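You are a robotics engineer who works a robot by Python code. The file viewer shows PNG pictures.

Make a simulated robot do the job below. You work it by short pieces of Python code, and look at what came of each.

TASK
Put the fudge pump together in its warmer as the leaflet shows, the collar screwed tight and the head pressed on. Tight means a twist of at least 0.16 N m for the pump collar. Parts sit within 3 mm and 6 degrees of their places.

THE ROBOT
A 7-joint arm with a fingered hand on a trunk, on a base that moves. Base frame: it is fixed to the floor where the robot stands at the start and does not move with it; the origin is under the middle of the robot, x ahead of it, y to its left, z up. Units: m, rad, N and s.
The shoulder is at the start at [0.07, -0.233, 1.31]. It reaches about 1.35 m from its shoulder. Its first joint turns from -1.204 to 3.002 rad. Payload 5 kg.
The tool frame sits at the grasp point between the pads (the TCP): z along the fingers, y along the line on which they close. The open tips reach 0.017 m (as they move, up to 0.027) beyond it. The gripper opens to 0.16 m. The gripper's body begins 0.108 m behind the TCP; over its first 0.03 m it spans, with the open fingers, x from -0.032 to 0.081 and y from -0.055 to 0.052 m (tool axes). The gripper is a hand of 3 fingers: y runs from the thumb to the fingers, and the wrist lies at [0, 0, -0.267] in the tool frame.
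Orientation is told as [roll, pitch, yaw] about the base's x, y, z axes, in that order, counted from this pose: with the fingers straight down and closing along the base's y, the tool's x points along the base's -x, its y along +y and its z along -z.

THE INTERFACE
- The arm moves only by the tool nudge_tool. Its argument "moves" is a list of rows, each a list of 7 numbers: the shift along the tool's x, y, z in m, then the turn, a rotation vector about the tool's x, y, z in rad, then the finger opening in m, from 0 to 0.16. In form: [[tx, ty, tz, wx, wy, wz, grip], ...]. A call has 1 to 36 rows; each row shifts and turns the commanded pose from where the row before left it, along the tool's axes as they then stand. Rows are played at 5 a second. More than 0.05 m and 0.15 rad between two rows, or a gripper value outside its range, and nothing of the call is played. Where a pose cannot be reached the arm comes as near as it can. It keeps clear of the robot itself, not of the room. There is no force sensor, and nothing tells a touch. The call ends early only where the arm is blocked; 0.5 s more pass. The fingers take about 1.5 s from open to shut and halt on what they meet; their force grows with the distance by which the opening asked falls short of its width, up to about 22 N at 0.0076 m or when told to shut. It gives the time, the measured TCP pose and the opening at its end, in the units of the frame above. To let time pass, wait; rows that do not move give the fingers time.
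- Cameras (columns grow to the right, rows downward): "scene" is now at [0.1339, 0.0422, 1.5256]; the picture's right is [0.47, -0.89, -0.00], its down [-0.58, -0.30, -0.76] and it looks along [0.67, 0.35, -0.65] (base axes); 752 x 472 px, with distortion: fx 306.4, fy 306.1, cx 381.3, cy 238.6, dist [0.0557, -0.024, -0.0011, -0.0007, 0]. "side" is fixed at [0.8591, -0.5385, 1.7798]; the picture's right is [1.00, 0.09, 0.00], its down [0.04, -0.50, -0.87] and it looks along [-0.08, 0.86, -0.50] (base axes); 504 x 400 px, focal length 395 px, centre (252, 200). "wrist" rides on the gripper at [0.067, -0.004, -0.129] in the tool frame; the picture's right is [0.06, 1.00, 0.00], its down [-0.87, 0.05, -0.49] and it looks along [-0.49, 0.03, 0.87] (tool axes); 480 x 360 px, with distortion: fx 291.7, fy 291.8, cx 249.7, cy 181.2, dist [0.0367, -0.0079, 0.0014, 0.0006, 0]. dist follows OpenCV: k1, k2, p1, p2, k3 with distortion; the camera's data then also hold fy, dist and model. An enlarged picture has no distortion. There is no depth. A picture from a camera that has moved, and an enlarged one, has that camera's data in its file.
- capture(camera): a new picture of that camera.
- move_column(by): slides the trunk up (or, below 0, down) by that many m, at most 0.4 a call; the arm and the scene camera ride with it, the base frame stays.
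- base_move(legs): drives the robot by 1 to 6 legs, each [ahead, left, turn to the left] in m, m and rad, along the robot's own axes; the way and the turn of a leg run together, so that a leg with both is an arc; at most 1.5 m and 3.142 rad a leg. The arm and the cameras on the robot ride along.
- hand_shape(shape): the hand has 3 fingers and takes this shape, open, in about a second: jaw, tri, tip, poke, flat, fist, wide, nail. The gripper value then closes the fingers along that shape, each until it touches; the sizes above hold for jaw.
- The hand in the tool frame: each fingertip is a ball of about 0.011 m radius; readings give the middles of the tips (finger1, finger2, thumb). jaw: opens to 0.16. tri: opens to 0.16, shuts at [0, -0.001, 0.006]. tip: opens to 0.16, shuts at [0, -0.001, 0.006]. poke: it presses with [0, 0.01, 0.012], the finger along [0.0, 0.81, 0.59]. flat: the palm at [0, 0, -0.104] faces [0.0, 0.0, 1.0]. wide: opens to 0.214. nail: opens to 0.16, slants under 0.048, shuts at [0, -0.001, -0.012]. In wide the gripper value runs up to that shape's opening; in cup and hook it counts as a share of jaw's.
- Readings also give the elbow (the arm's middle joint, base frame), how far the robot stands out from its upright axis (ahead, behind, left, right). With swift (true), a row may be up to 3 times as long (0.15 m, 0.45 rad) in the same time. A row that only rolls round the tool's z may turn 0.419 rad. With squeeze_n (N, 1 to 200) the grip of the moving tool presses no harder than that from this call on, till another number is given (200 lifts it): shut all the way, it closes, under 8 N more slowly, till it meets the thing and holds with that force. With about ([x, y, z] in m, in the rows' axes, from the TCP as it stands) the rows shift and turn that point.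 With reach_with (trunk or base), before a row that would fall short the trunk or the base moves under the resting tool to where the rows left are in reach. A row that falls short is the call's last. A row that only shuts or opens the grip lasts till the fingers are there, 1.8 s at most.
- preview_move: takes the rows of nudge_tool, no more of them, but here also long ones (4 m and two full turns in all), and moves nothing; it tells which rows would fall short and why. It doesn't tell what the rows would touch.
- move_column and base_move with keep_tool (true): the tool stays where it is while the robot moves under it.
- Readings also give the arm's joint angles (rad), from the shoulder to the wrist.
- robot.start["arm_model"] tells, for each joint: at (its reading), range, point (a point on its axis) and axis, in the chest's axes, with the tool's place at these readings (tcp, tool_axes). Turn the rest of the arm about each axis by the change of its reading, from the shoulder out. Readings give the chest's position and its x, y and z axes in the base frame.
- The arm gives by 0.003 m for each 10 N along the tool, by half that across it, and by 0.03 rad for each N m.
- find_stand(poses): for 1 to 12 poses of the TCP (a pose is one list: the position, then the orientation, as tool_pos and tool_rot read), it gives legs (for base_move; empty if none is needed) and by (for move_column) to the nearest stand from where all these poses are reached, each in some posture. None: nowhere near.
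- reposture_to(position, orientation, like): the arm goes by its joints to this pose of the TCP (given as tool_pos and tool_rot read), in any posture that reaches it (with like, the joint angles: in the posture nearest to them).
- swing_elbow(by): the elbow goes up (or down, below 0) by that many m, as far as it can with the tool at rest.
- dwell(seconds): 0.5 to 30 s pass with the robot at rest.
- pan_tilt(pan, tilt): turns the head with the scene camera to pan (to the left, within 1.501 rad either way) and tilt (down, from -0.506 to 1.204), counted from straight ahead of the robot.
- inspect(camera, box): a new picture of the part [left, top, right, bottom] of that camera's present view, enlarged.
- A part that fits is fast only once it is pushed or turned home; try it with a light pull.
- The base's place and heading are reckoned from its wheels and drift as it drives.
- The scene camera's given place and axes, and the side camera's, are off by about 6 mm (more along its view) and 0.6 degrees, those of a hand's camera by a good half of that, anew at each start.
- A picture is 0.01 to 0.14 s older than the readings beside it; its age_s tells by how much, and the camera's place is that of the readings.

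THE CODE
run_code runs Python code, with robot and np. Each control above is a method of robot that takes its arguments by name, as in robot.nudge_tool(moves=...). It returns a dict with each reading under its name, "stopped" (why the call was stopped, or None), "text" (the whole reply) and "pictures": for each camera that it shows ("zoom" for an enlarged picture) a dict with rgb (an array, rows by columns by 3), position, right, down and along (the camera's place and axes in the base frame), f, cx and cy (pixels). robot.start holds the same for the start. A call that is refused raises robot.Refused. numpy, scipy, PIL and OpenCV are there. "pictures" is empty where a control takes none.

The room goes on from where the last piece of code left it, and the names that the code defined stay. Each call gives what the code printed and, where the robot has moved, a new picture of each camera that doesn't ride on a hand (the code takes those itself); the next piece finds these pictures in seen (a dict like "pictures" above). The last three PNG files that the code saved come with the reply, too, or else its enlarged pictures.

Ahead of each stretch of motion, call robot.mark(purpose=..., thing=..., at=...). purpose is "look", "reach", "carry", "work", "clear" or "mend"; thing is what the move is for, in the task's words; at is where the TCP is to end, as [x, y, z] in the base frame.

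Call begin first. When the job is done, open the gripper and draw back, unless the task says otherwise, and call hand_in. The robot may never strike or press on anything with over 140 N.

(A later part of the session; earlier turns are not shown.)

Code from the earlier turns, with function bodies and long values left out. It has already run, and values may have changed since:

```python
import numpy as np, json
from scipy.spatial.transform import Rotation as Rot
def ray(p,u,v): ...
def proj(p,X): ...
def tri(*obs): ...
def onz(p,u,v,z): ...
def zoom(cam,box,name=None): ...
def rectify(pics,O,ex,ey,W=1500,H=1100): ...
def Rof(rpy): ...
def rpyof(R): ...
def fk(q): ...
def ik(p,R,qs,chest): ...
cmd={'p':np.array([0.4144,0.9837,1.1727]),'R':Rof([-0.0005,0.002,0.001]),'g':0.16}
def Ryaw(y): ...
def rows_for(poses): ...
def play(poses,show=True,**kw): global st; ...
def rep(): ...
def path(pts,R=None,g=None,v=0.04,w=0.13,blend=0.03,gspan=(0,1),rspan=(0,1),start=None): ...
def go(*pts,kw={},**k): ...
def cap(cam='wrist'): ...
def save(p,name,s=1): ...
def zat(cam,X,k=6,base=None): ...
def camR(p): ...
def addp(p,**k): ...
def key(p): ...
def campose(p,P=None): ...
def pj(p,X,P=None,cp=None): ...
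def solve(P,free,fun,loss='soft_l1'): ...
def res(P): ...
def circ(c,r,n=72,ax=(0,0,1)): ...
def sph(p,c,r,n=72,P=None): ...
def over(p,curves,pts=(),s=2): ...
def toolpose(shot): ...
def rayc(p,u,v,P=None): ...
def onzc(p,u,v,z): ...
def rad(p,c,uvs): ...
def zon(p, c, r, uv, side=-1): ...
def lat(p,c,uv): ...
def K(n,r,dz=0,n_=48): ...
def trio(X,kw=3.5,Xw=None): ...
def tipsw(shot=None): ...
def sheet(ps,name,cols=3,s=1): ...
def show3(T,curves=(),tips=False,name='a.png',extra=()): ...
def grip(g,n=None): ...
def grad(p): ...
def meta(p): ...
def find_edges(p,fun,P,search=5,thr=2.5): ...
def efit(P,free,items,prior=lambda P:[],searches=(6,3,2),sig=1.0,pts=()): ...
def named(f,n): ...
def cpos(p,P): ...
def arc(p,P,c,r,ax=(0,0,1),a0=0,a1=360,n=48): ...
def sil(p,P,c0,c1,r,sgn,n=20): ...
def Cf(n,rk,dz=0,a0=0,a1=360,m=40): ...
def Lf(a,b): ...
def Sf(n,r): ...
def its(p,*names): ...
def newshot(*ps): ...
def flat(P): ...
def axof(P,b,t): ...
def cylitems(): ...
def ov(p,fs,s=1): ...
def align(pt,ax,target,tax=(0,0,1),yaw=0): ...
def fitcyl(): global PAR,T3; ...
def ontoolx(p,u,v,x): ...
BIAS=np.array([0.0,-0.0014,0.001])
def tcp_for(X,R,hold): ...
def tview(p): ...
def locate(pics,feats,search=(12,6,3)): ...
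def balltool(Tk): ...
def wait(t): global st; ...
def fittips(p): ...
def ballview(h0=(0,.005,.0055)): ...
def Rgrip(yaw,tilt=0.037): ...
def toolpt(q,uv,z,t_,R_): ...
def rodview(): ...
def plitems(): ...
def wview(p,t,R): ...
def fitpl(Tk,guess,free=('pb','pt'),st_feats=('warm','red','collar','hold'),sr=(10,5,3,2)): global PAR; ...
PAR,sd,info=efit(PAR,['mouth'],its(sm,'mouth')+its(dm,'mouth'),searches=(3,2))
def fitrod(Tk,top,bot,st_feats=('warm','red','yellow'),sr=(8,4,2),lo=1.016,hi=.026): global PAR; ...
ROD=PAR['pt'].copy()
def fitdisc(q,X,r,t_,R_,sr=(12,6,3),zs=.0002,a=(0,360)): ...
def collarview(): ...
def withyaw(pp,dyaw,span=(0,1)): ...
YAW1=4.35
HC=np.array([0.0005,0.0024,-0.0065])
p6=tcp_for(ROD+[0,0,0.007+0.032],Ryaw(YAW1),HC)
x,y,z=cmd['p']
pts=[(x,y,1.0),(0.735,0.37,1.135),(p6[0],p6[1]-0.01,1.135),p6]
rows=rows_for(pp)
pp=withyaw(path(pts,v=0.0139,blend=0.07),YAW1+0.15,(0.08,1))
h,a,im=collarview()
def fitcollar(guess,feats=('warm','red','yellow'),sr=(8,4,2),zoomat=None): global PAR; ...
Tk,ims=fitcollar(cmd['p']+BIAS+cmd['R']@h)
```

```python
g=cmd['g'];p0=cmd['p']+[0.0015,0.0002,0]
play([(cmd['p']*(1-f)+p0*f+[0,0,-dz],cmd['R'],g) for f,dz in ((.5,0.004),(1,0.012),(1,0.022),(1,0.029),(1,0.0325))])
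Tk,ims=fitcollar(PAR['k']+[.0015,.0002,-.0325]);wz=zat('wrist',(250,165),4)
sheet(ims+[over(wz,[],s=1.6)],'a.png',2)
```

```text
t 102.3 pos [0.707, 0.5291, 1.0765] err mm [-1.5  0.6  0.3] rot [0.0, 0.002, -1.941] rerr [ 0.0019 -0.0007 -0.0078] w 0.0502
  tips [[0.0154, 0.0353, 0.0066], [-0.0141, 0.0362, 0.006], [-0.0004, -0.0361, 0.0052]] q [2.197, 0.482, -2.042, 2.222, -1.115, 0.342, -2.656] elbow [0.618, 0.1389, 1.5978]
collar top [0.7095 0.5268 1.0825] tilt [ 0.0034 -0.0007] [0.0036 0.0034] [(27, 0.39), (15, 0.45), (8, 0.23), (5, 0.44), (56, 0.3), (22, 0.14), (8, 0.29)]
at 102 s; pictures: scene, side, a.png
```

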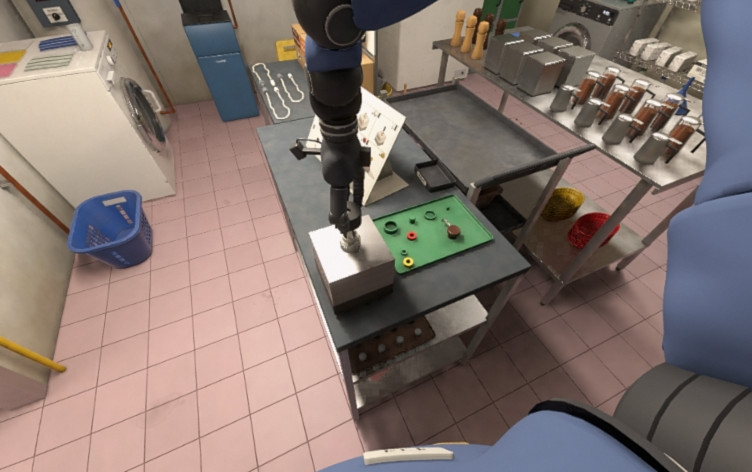

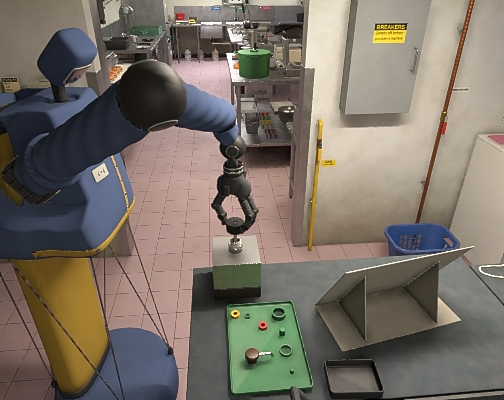

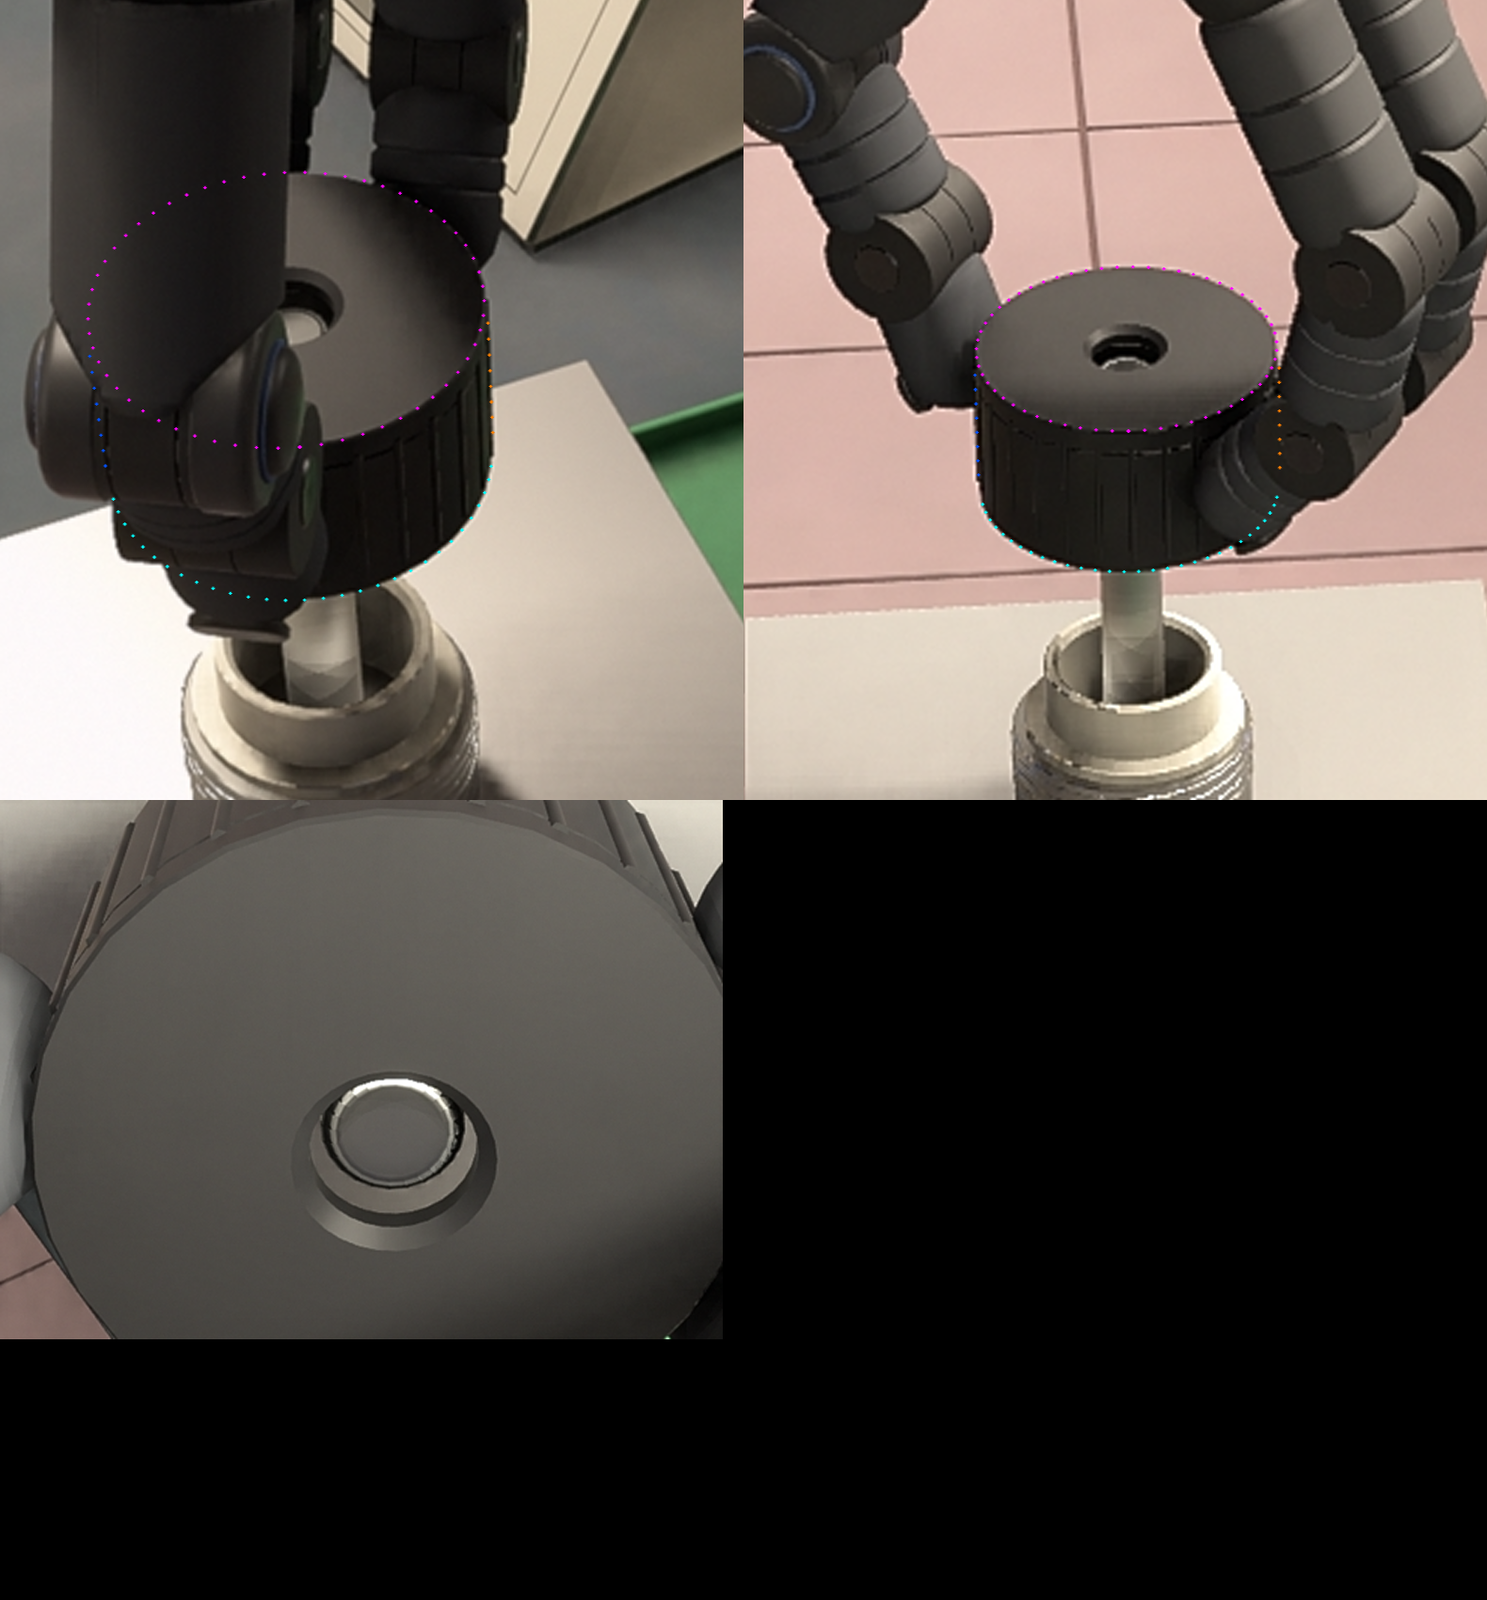

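```python
pa=cmd['p'].copy();d=np.array([-0.0007,-0.0005,0])
play([(pa+d*min(1,dz/.04)+[0,0,-dz],cmd['R'],g) for dz in (0.002,0.005,0.010,0.019,0.030,0.041,0.049,0.053)])
Tk,ims=fitcollar(PAR['k']+d+[0,0,-.053],zoomat=PAR['k']+[0,0,-.06]);h,a,im=collarview();print('neck',PAR['neck'])
sheet(ims+[im],'a.png',2)
```

```text
t 104.2 pos [0.7076, 0.5273, 1.0235] err mm [-0.2 -0.7  0.3] rot [0.0, 0.0, -1.941] rerr [-0.     -0.     -0.0078] w 0.0507
  tips [[0.0154, 0.0353, 0.0066], [-0.0141, 0.0362, 0.006], [-0.0004, -0.0361, 0.0052]] q [2.128, 0.466, -2.084, 2.225, -1.086, 0.248, -2.651] elbow [0.6405, 0.1455, 1.5682]
collar top [0.7095 0.5263 1.0304] tilt [0.006  0.0029] [0.0043 0.0041] [(24, 0.41), (17, 0.37), (8, 0.24), (3, 1.02), (49, 0.39), (23, 0.19), (7, 0.58)]
collar top in tool [ 0.8626  2.0693 -6.9558] axis [-0.0037  0.0063] [0.0031 0.0049] [('tool', 0, 'o', 62, 0.43), ('tool', 0, 'i', 16, 0.33), ('tool', 0, 'b', 20, 0.95)]
neck [0.7087 0.5262 0.9953]
at 104 s; pictures: scene, side, a.png
```

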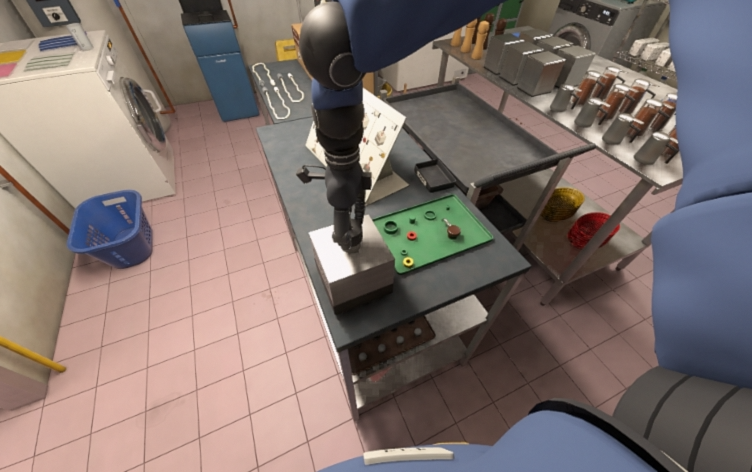

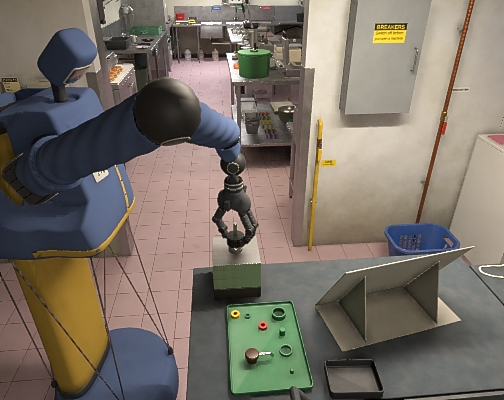

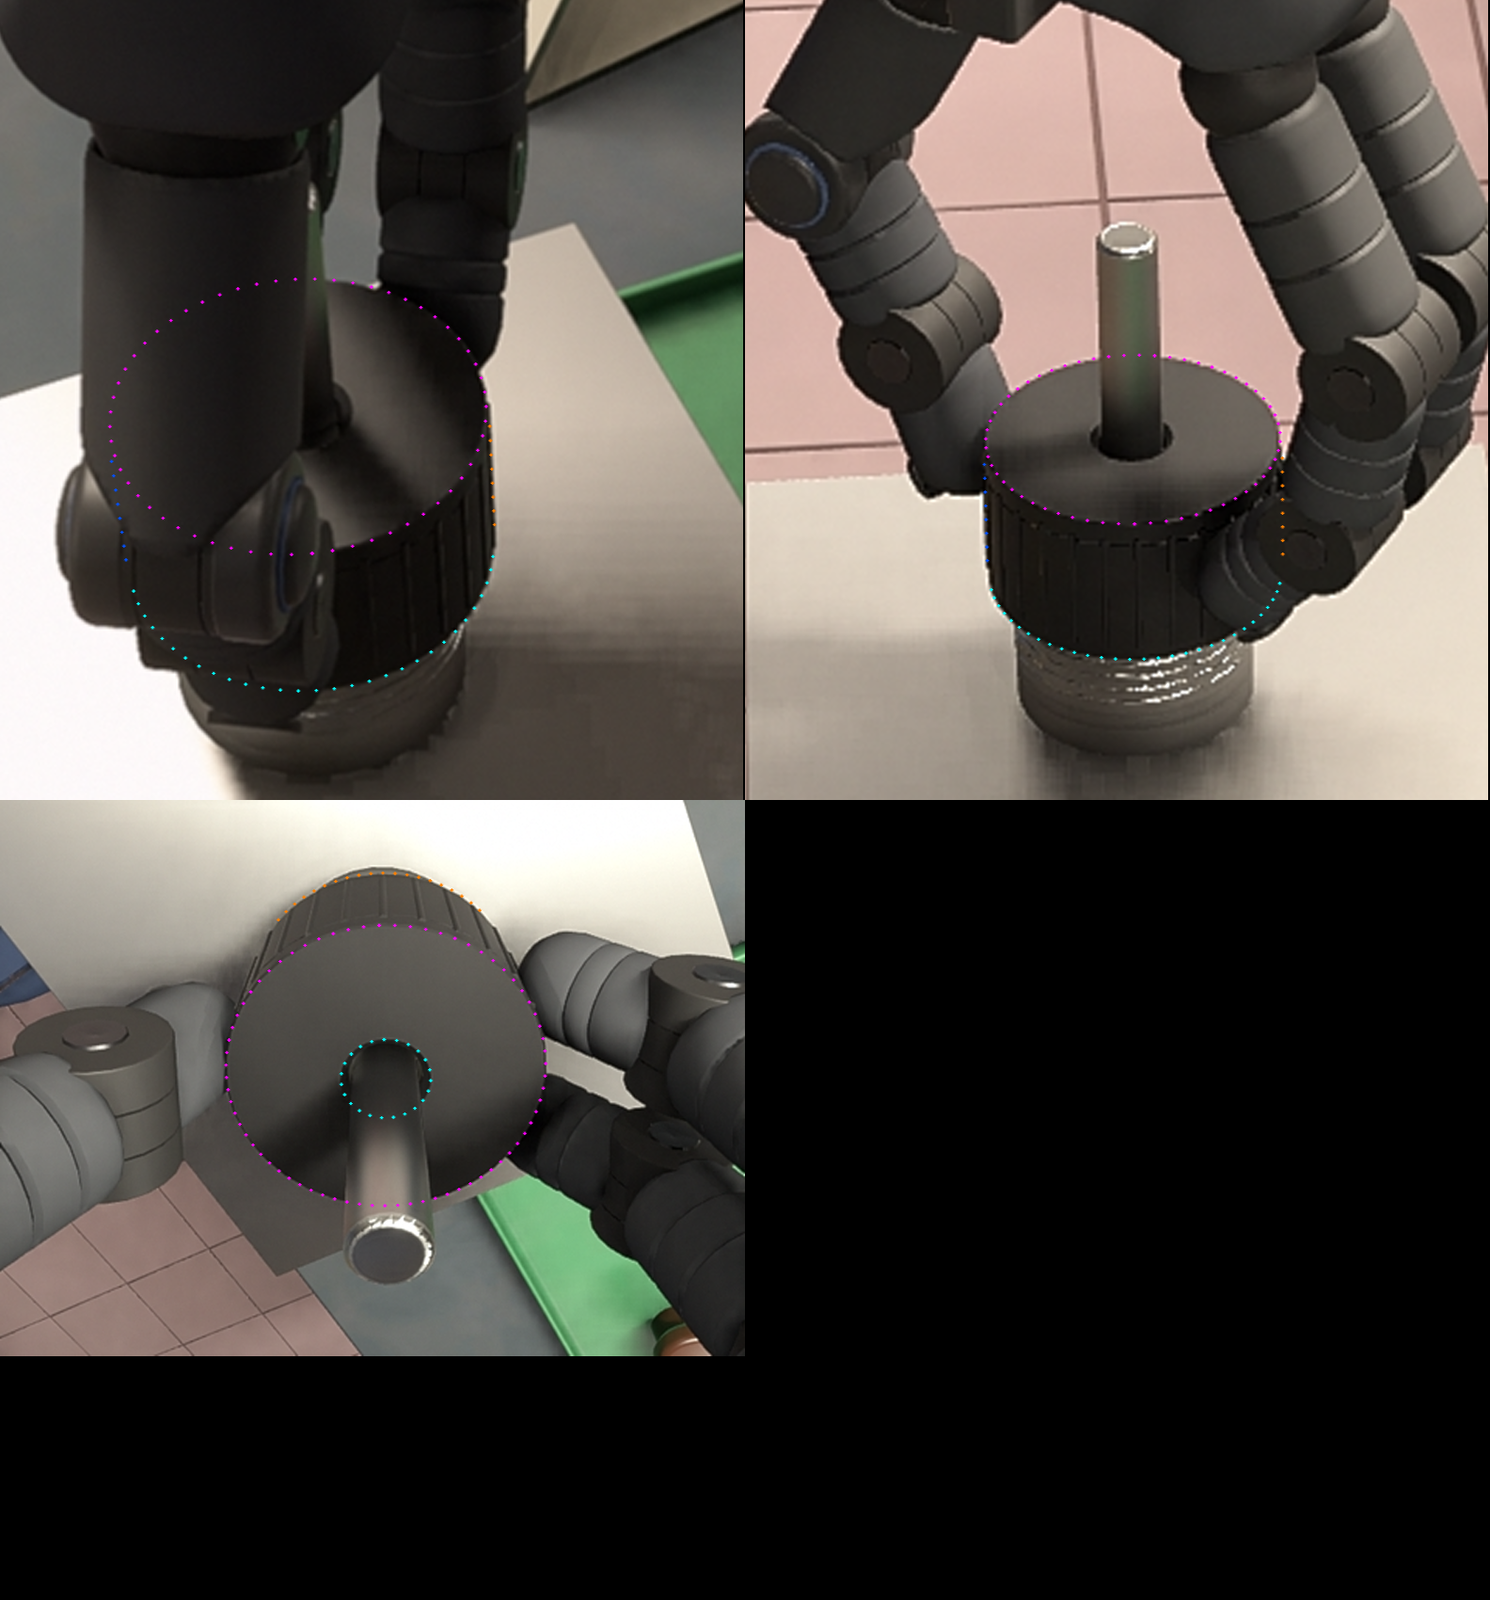

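```python
pa=cmd['p']+[-0.0005,0,0]
play([(pa+[0,0,-dz],cmd['R'],g) for dz in (0.002,0.004,0.0055,0.007)])
Tk,ims=fitcollar(PAR['k']+[-.0005,0,-.006],zoomat=PAR['k']+[0,0,-.01]);h,a,im=collarview()
sheet(ims,'a.png',2)
```

```text
t 105.4 pos [0.7066, 0.5276, 1.018] err mm [-0.7 -0.4  1.8] rot [0.002, 0.002, -1.941] rerr [ 0.0012 -0.0026 -0.0078] w 0.0506
  tips [[0.0154, 0.0353, 0.0066], [-0.0141, 0.0362, 0.006], [-0.0004, -0.0361, 0.0052]] q [2.119, 0.464, -2.086, 2.227, -1.084, 0.234, -2.649] elbow [0.6412, 0.1469, 1.5644]
collar top [0.709  0.5263 1.0245] tilt [ 0.004  -0.0009] [0.0042 0.004 ] [(25, 0.42), (23, 0.46), (8, 0.23), (3, 0.54), (51, 0.33), (22, 0.27), (7, 0.42)]
collar top in tool [ 0.6762  2.3115 -6.9498] axis [0.0023 0.005 ] [0.0029 0.0048] [('tool', 0, 'o', 61, 0.35), ('tool', 0, 'i', 17, 0.45), ('tool', 0, 'b', 20, 0.17)]
at 105 s; pictures: scene, side, a.png
```

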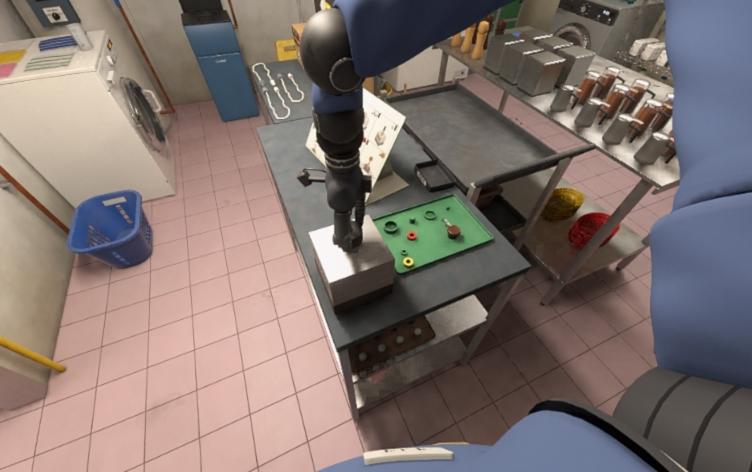

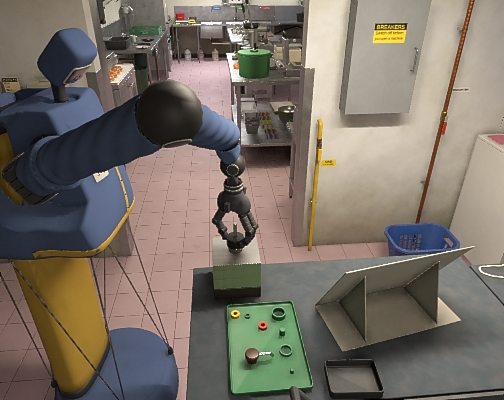

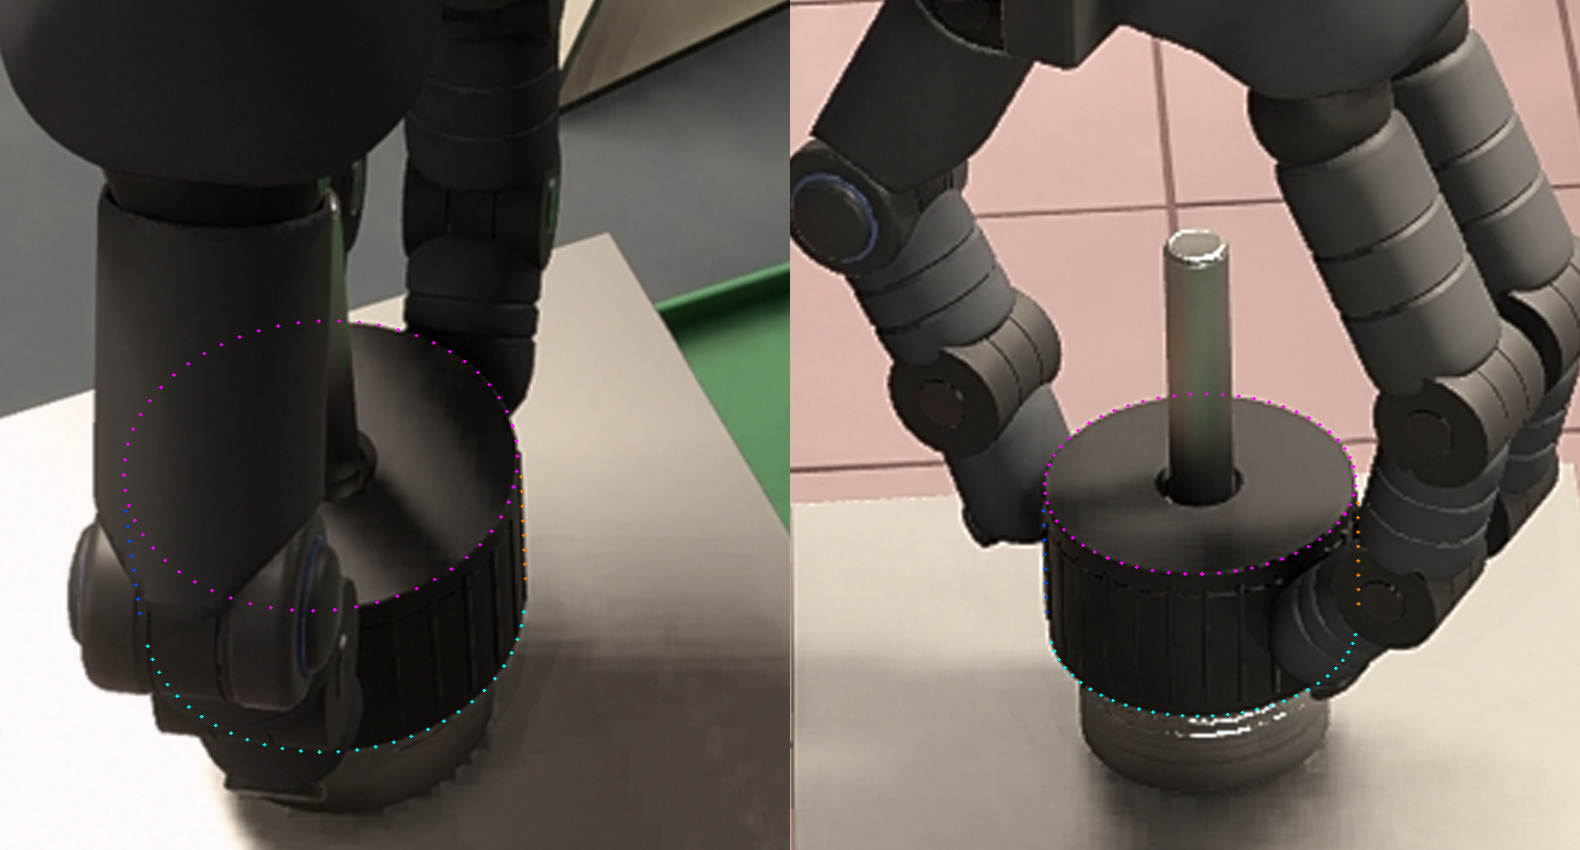

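```python
pa=cmd['p'].copy()
play([(pa+[0,0,-dz],cmd['R'],g) for dz in (0.0013,0.0025)])
Tk,ims=fitcollar(PAR['k']+[0,0,-.001],zoomat=PAR['k']+[0,0,-.01]);h,a,im=collarview()
sheet(ims,'a.png',2)
```

```text
t 106.0 pos [0.7064, 0.5276, 1.0176] err mm [-0.9 -0.4  3.9] rot [0.002, 0.002, -1.941] rerr [ 0.0012 -0.0026 -0.0078] w 0.0506
  tips [[0.0154, 0.0353, 0.0066], [-0.0141, 0.0362, 0.006], [0.0001, -0.0361, 0.0039]] q [2.117, 0.464, -2.086, 2.227, -1.084, 0.232, -2.649] elbow [0.6472, 0.1467, 1.565]
collar top [0.709  0.5263 1.0244] tilt [0.0035 0.0019] [0.0042 0.0041] [(24, 0.39), (22, 0.31), (8, 0.27), (50, 0.27), (22, 0.23), (3, 0.23), (7, 0.28)]
collar top in tool [ 0.7456  2.5161 -7.3063] axis [0.0022 0.0057] [0.0029 0.0047] [('tool', 0, 'o', 62, 0.47), ('tool', 0, 'i', 15, 0.22), ('tool', 0, 'b', 20, 0.12)]
at 106 s; pictures: scene, side, a.png
```

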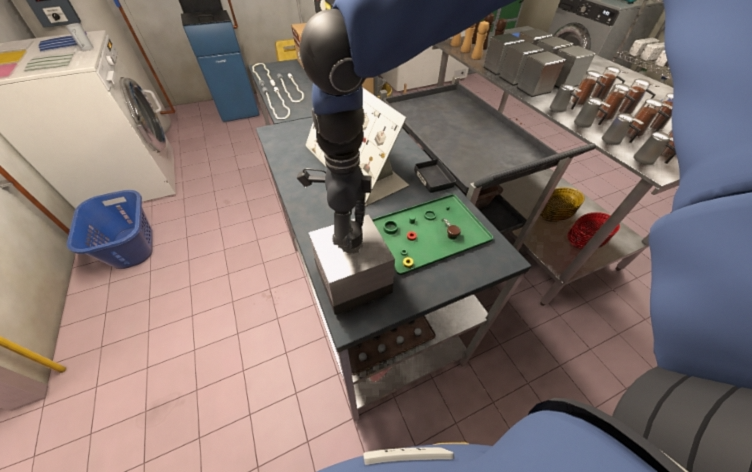

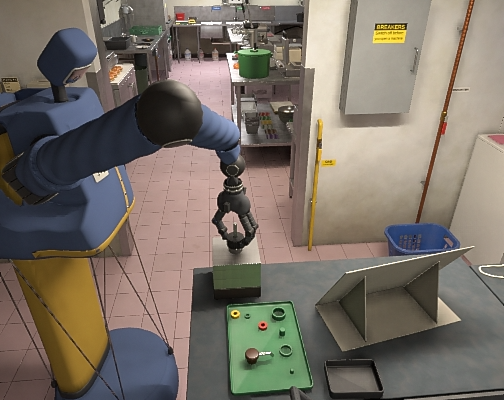

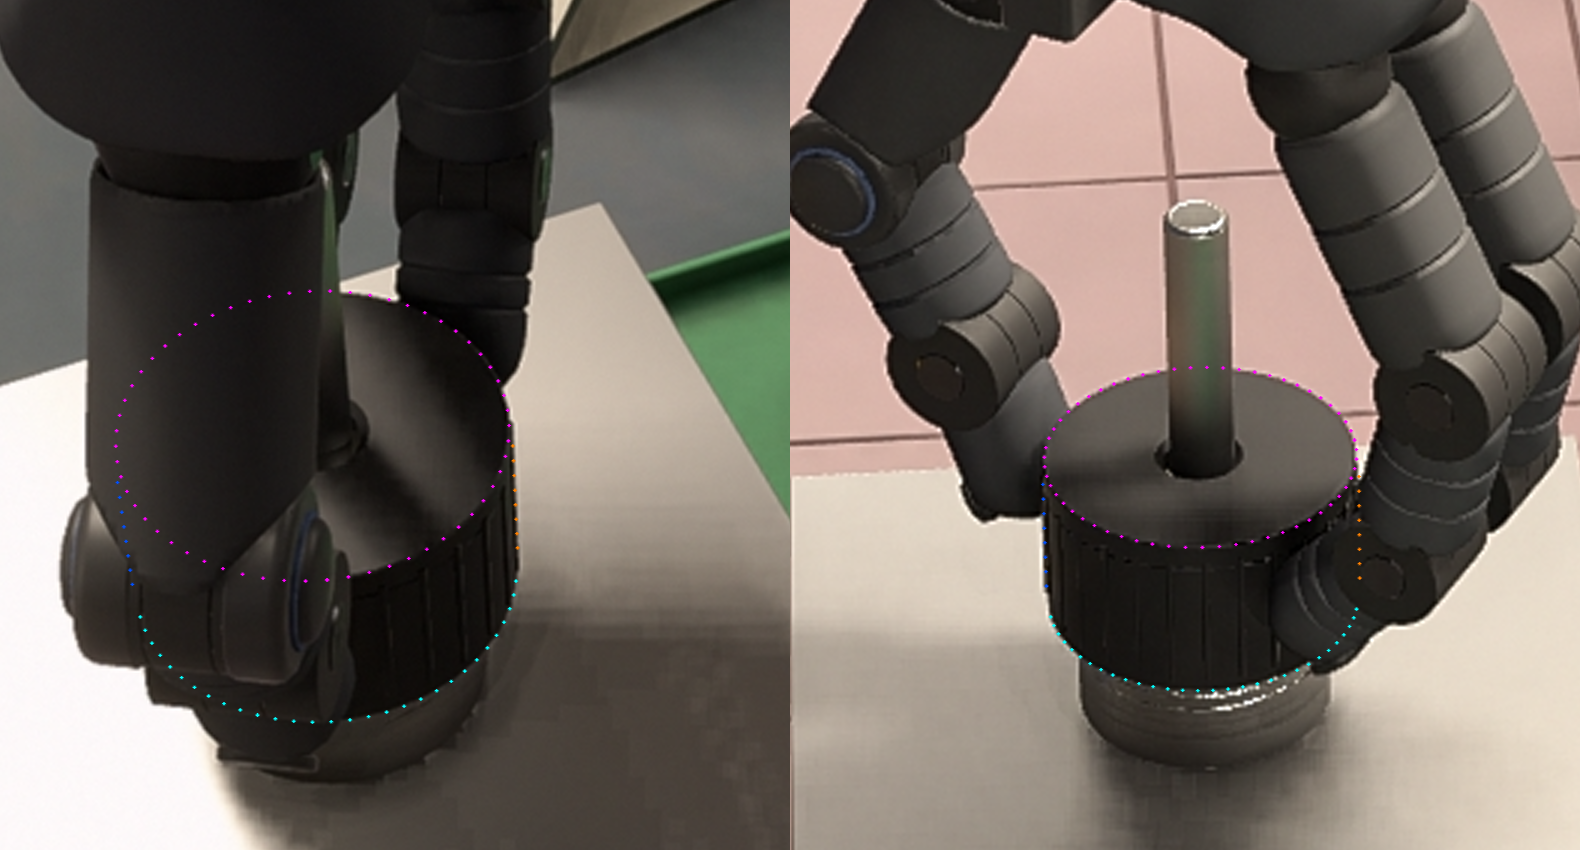

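```python
HCX=np.array([0.0003,0.0023,0.0])
AXC=cmd['p']+cmd['R']@HCX;print(AXC)
def screw(ang,dz=0,hold=None,step=0.145,g=None,ease=(True,True)):
    hold=HCX if hold is None else hold;g=cmd['g'] if g is None else g
    w=np.r_[[.35,.75] if ease[0] else [],[.75,.35] if ease[1] else []];n=max(0,int(np.ceil(abs(ang)/step-w.sum())))
    w=np.r_[[.35,.75] if ease[0] else [],np.ones(n),[.75,.35] if ease[1] else []];T=np.cumsum(w)/w.sum()
    c=cmd['p']+cmd['R']@hold;out=[]
    for t in T:
        R=Rot.from_rotvec([0,0,-ang*t]).as_matrix()@cmd['R'];out.append((c+[0,0,-dz*t]-R@hold,R,g))
    return out
robot.mark(purpose='work',thing='pump collar',at=(cmd['p']+[0,0,-.002]).tolist())
play(screw(2.6,0.0))
Tk,ims=fitcollar(PAR['k']+[0,0,-.001],zoomat=PAR['k']+[0,0,-.01]);h,a,im=collarview()
sheet(ims+[im],'a.png',2)
```

```text
[0.7095 0.5275 1.0137]
t 110.5 pos [0.7105, 0.5285, 1.0157] err mm [-1.2  0.3  2. ] rot [0.0, -0.005, 1.753] rerr [0.0049 0.0009 0.003 ] w 0.0513
  tips [[0.0154, 0.0353, 0.0066], [-0.0153, 0.0369, 0.0057], [0.0001, -0.0361, 0.0039]] q [2.019, 0.506, -1.967, 2.211, -1.204, 0.211, -0.084] elbow [0.6547, 0.128, 1.516]
collar top [0.7089 0.5261 1.0234] tilt [0.0013 0.0002] [0.0047 0.0036] [(22, 0.33), (14, 0.36), (8, 0.35), (51, 0.43), (28, 0.25), (7, 0.5)]
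collar top in tool [ 0.4243  2.0211 -7.723 ] axis [-0.0107 -0.0013] [0.0032 0.0051] [('tool', 0, 'o', 61, 0.55), ('tool', 0, 'i', 16, 0.18), ('tool', 0, 'b', 16, 0.42)]
at 110 s; pictures: scene, side, a.png
```

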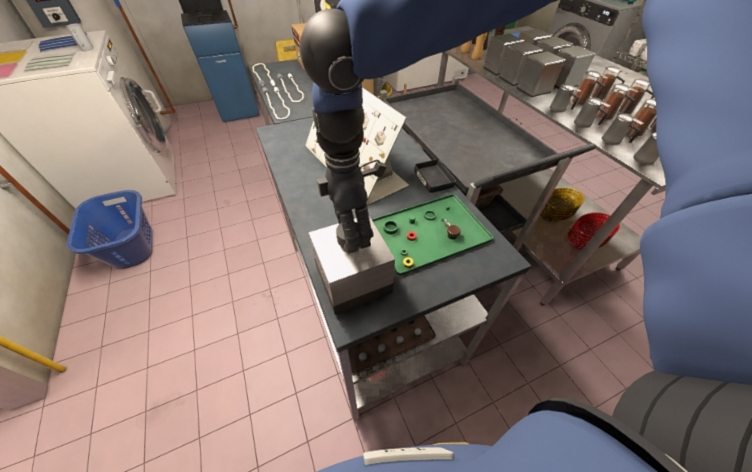

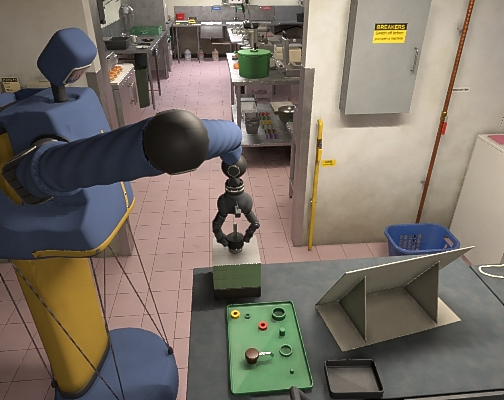

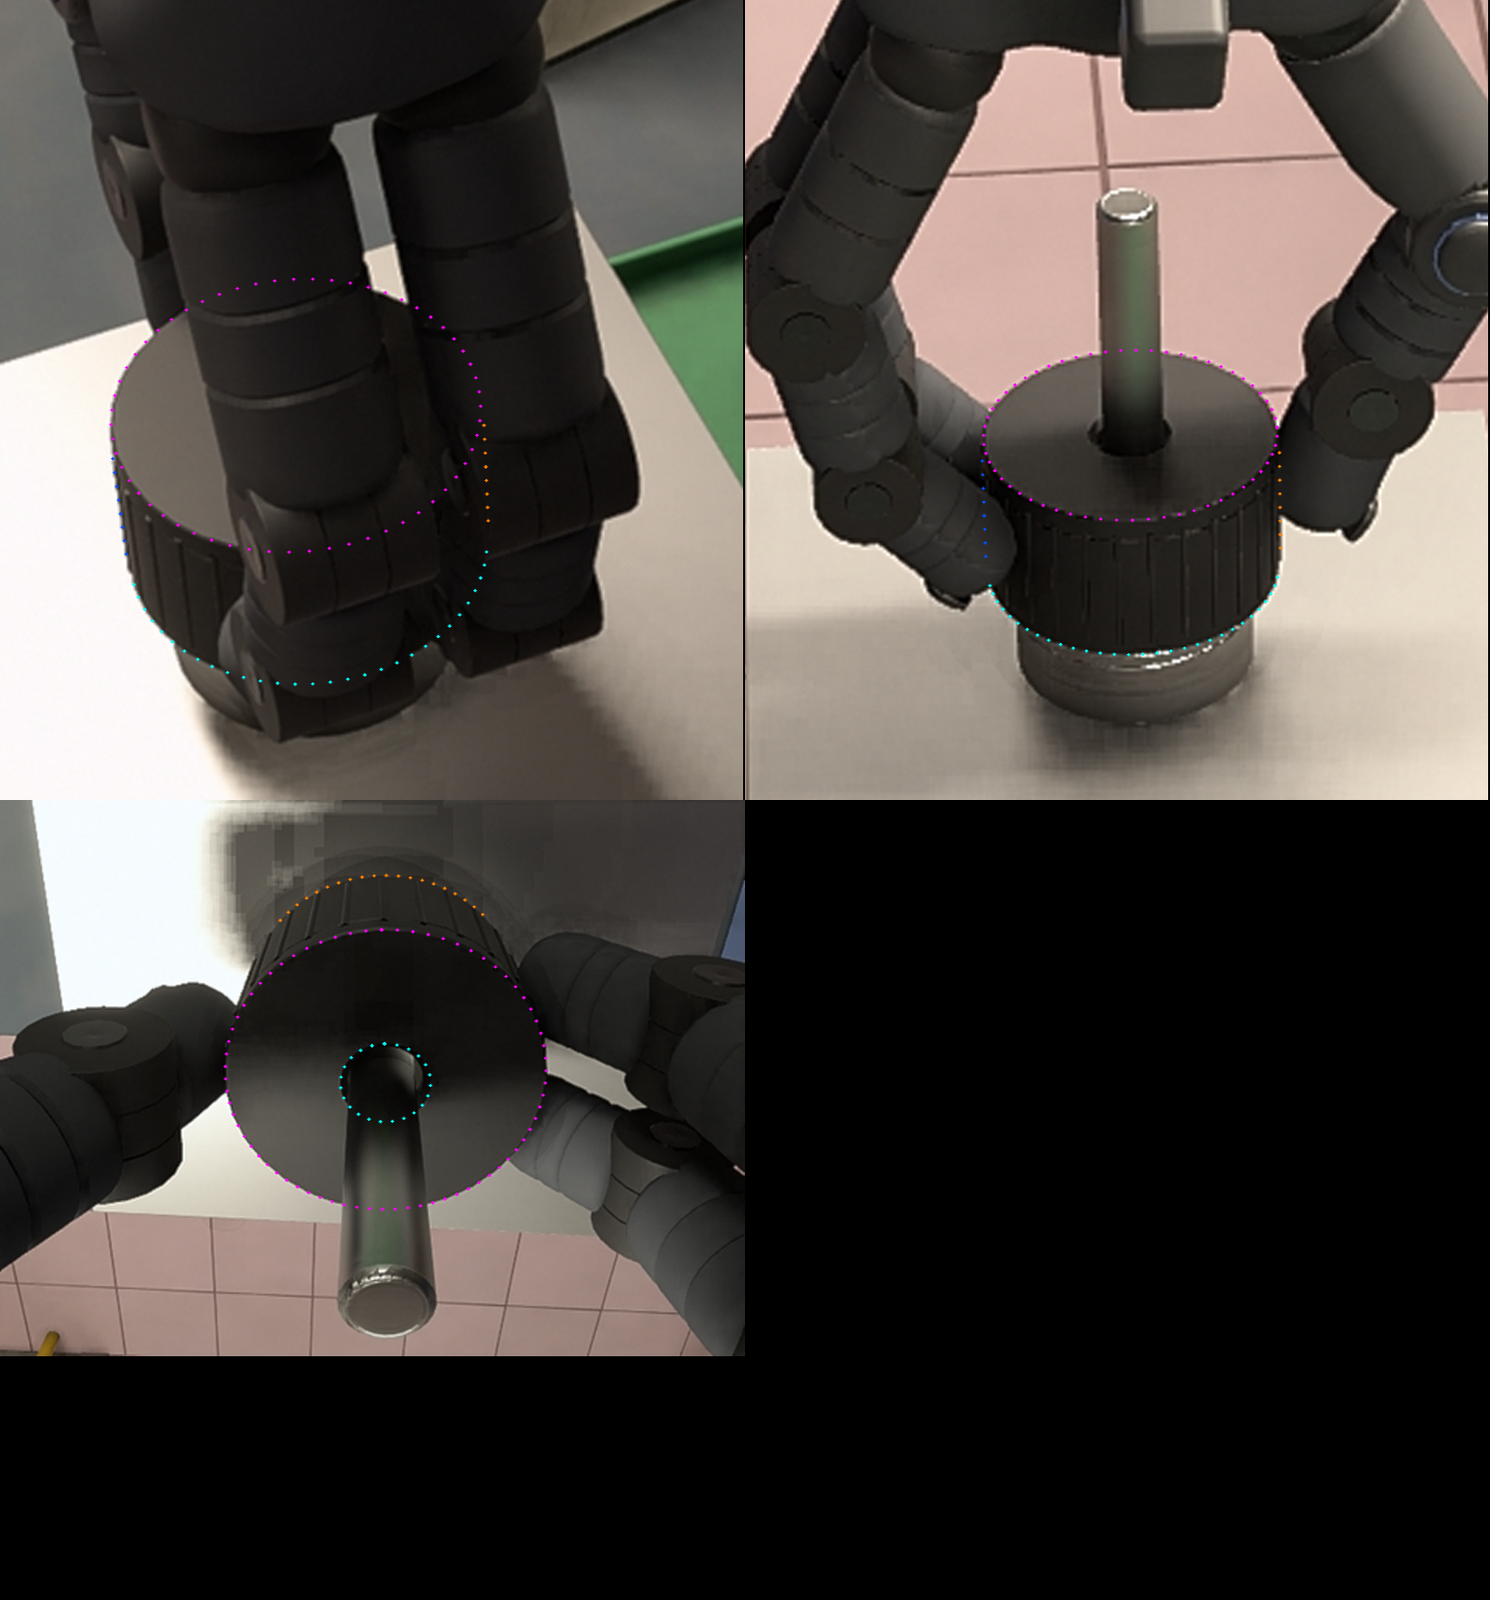

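```python
play(screw(2.9,0.0010))
Tk,ims=fitcollar(PAR['k']+[0,0,-.0012],zoomat=PAR['k']+[0,0,-.01]);h,a,im=collarview()
sheet(ims+[im],'a.png',2)
```

```text
t 115.2 pos [0.7076, 0.5254, 1.0139] err mm [ 0.  -0.9  1.2] rot [0.001, 0.003, -1.15] rerr [ 0.0031  0.0003 -0.    ] w 0.0508
  tips [[0.0154, 0.0353, 0.0066], [-0.0149, 0.0365, 0.0066], [0.0001, -0.0361, 0.0039]] q [1.967, 0.525, -1.901, 2.22, -1.265, 0.194, 2.82] elbow [0.6626, 0.1188, 1.495]
collar top [0.7089 0.526  1.022 ] tilt [ 0.0032 -0.0013] [0.0037 0.0036] [(33, 0.26), (19, 0.27), (3, 1.56), (8, 0.27), (54, 0.32), (28, 0.29), (6, 1.44), (3, 1.27)]
collar top in tool [ 0.4567  2.5818 -7.4058] axis [-0.0038  0.0053] [0.0028 0.0046] [('tool', 0, 'o', 65, 0.22), ('tool', 0, 'i', 18, 0.45), ('tool', 0, 'b', 20, 0.29)]
at 115 s; pictures: scene, side, a.png
```

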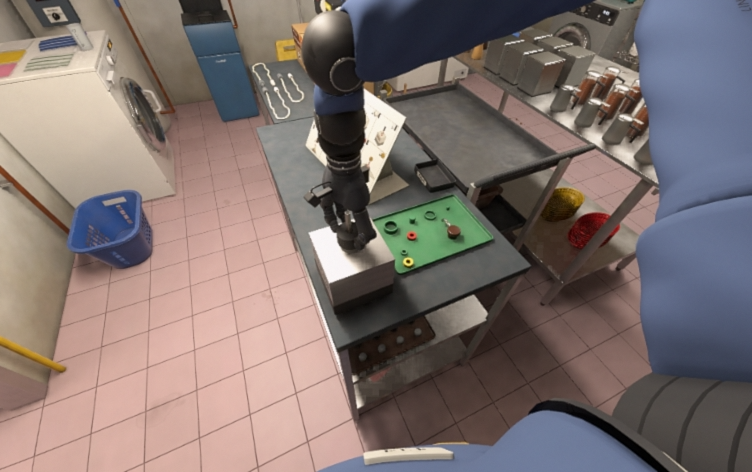

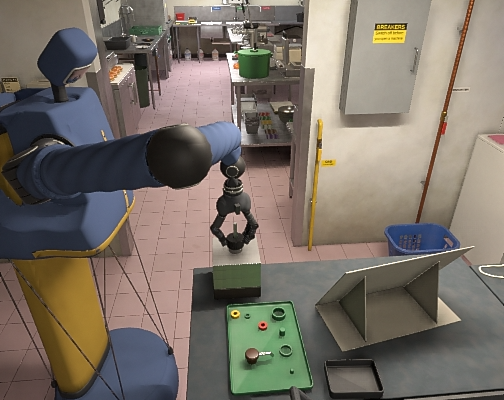

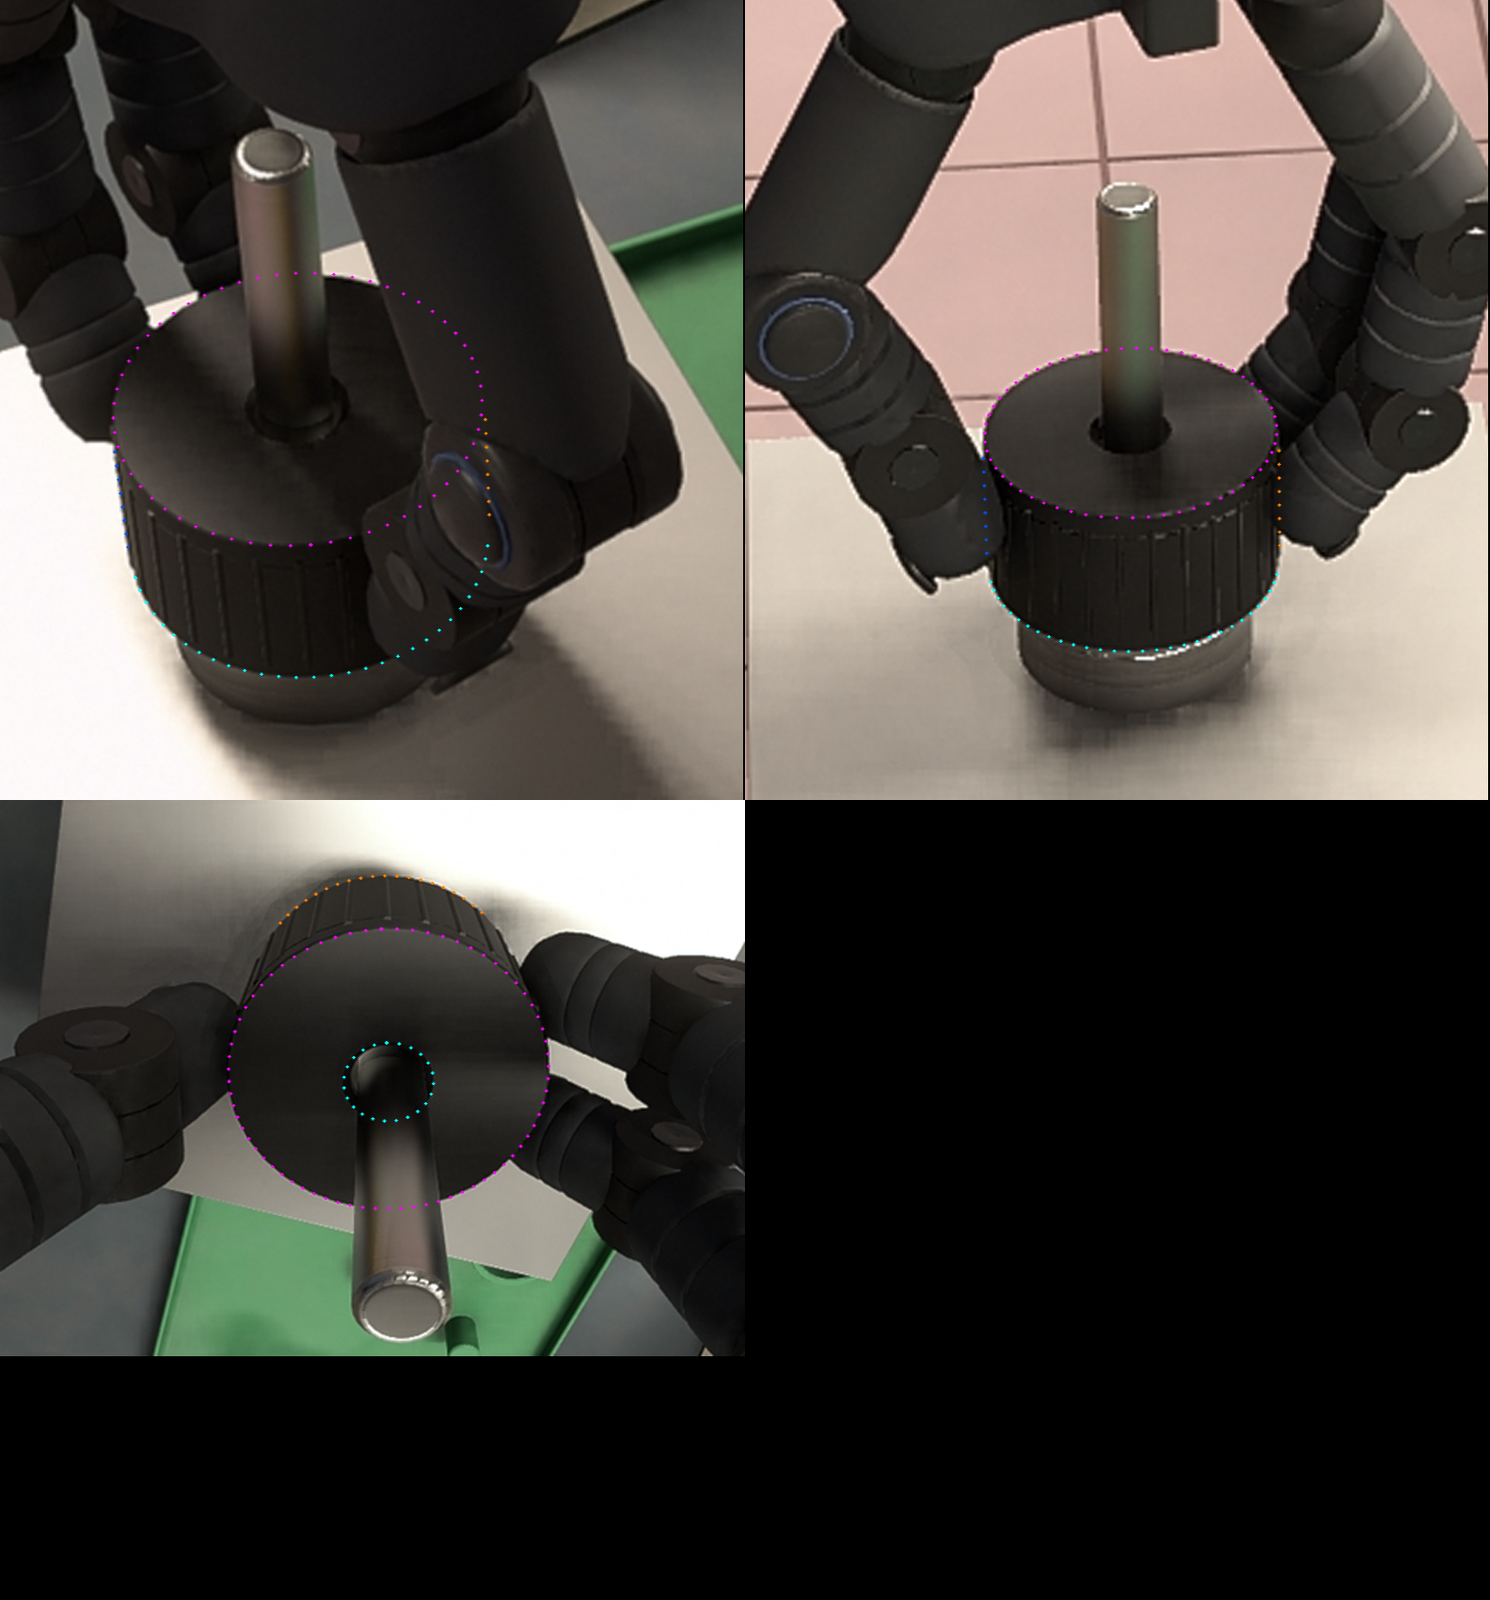

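```python
def roll(ang,g=None,step=0.38,start=None):
    p,R0_,g0=start if start is not None else (cmd['p'],cmd['R'],cmd['g']);g=g0 if g is None else g
    e=[.35,.72];n=max(0,int(np.ceil(abs(ang)/step-2*sum(e))));w=np.r_[e,np.ones(n),e[::-1]];T=np.cumsum(w)/w.sum()
    return [(p.copy(),R0_@Rot.from_rotvec([0,0,ang*t]).as_matrix(),g) for t in T]   # ang>0: clockwise from above
def rows_for(poses):
    p,R=cmd['p'].copy(),cmd['R'].copy();rows=[]
    for P,Q,g in poses:
        r=np.r_[R.T@(P-p),Rot.from_matrix(R.T@Q).as_rotvec()];r[np.abs(r)<1e-9]=0
        rows.append([*map(float,r),float(g)]);p,R=P,Q
    return rows
def rewind(ang,z=None):
    pz=np.array([AXC[0],AXC[1],cmd['p'][2] if z is None else z]);R=cmd['R']
    pp=[(cmd['p'].copy(),R,0.070),(pz,R@Rot.from_rotvec([0,0,-0.08]).as_matrix(),0.070)]
    pp+=roll(-(ang-0.08),step=0.41,start=pp[-1])
    return play(pp)
robot.mark(purpose='work',thing='pump collar',at=[AXC[0],AXC[1],1.012])
rewind(5.6)
grip(0.044,4)
h,a,im0=collarview()
```

```text
t 120.3 pos [0.7097, 0.5277, 1.0144] err mm [0.2 0.2 1.7] rot [0.002, 0.002, -1.829] rerr [ 0.0014 -0.0024  0.0042] w 0.07
  tips [[0.0151, 0.0461, 0.006], [-0.0152, 0.046, 0.0068], [-0.0007, -0.0468, 0.004]] q [2.176, 0.431, -2.169, 2.224, -0.998, 0.248, -2.752] elbow [0.6319, 0.1628, 1.5913]
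t 121.5 pos [0.7088, 0.5272, 1.013] err mm [-0.7 -0.3  0.3] rot [-0.001, 0.001, -1.834] rerr [ 0.0012  0.0007 -0.0008] w 0.053
  tips [[0.0155, 0.034, 0.0056], [-0.0147, 0.0349, 0.0058], [0.0001, -0.0385, 0.0051]] q [2.175, 0.431, -2.169, 2.225, -0.998, 0.246, -2.749] elbow [0.6319, 0.1628, 1.5913]
collar top in tool [ 0.6197  0.2968 -8.1891] axis [0.0017 0.0054] [0.0028 0.0047] [('tool', 0, 'o', 62, 0.42), ('tool', 0, 'i', 18, 0.28), ('tool', 0, 'b', 20, 0.05)]
at 122 s; pictures: scene, side, 461_zoom.png
```

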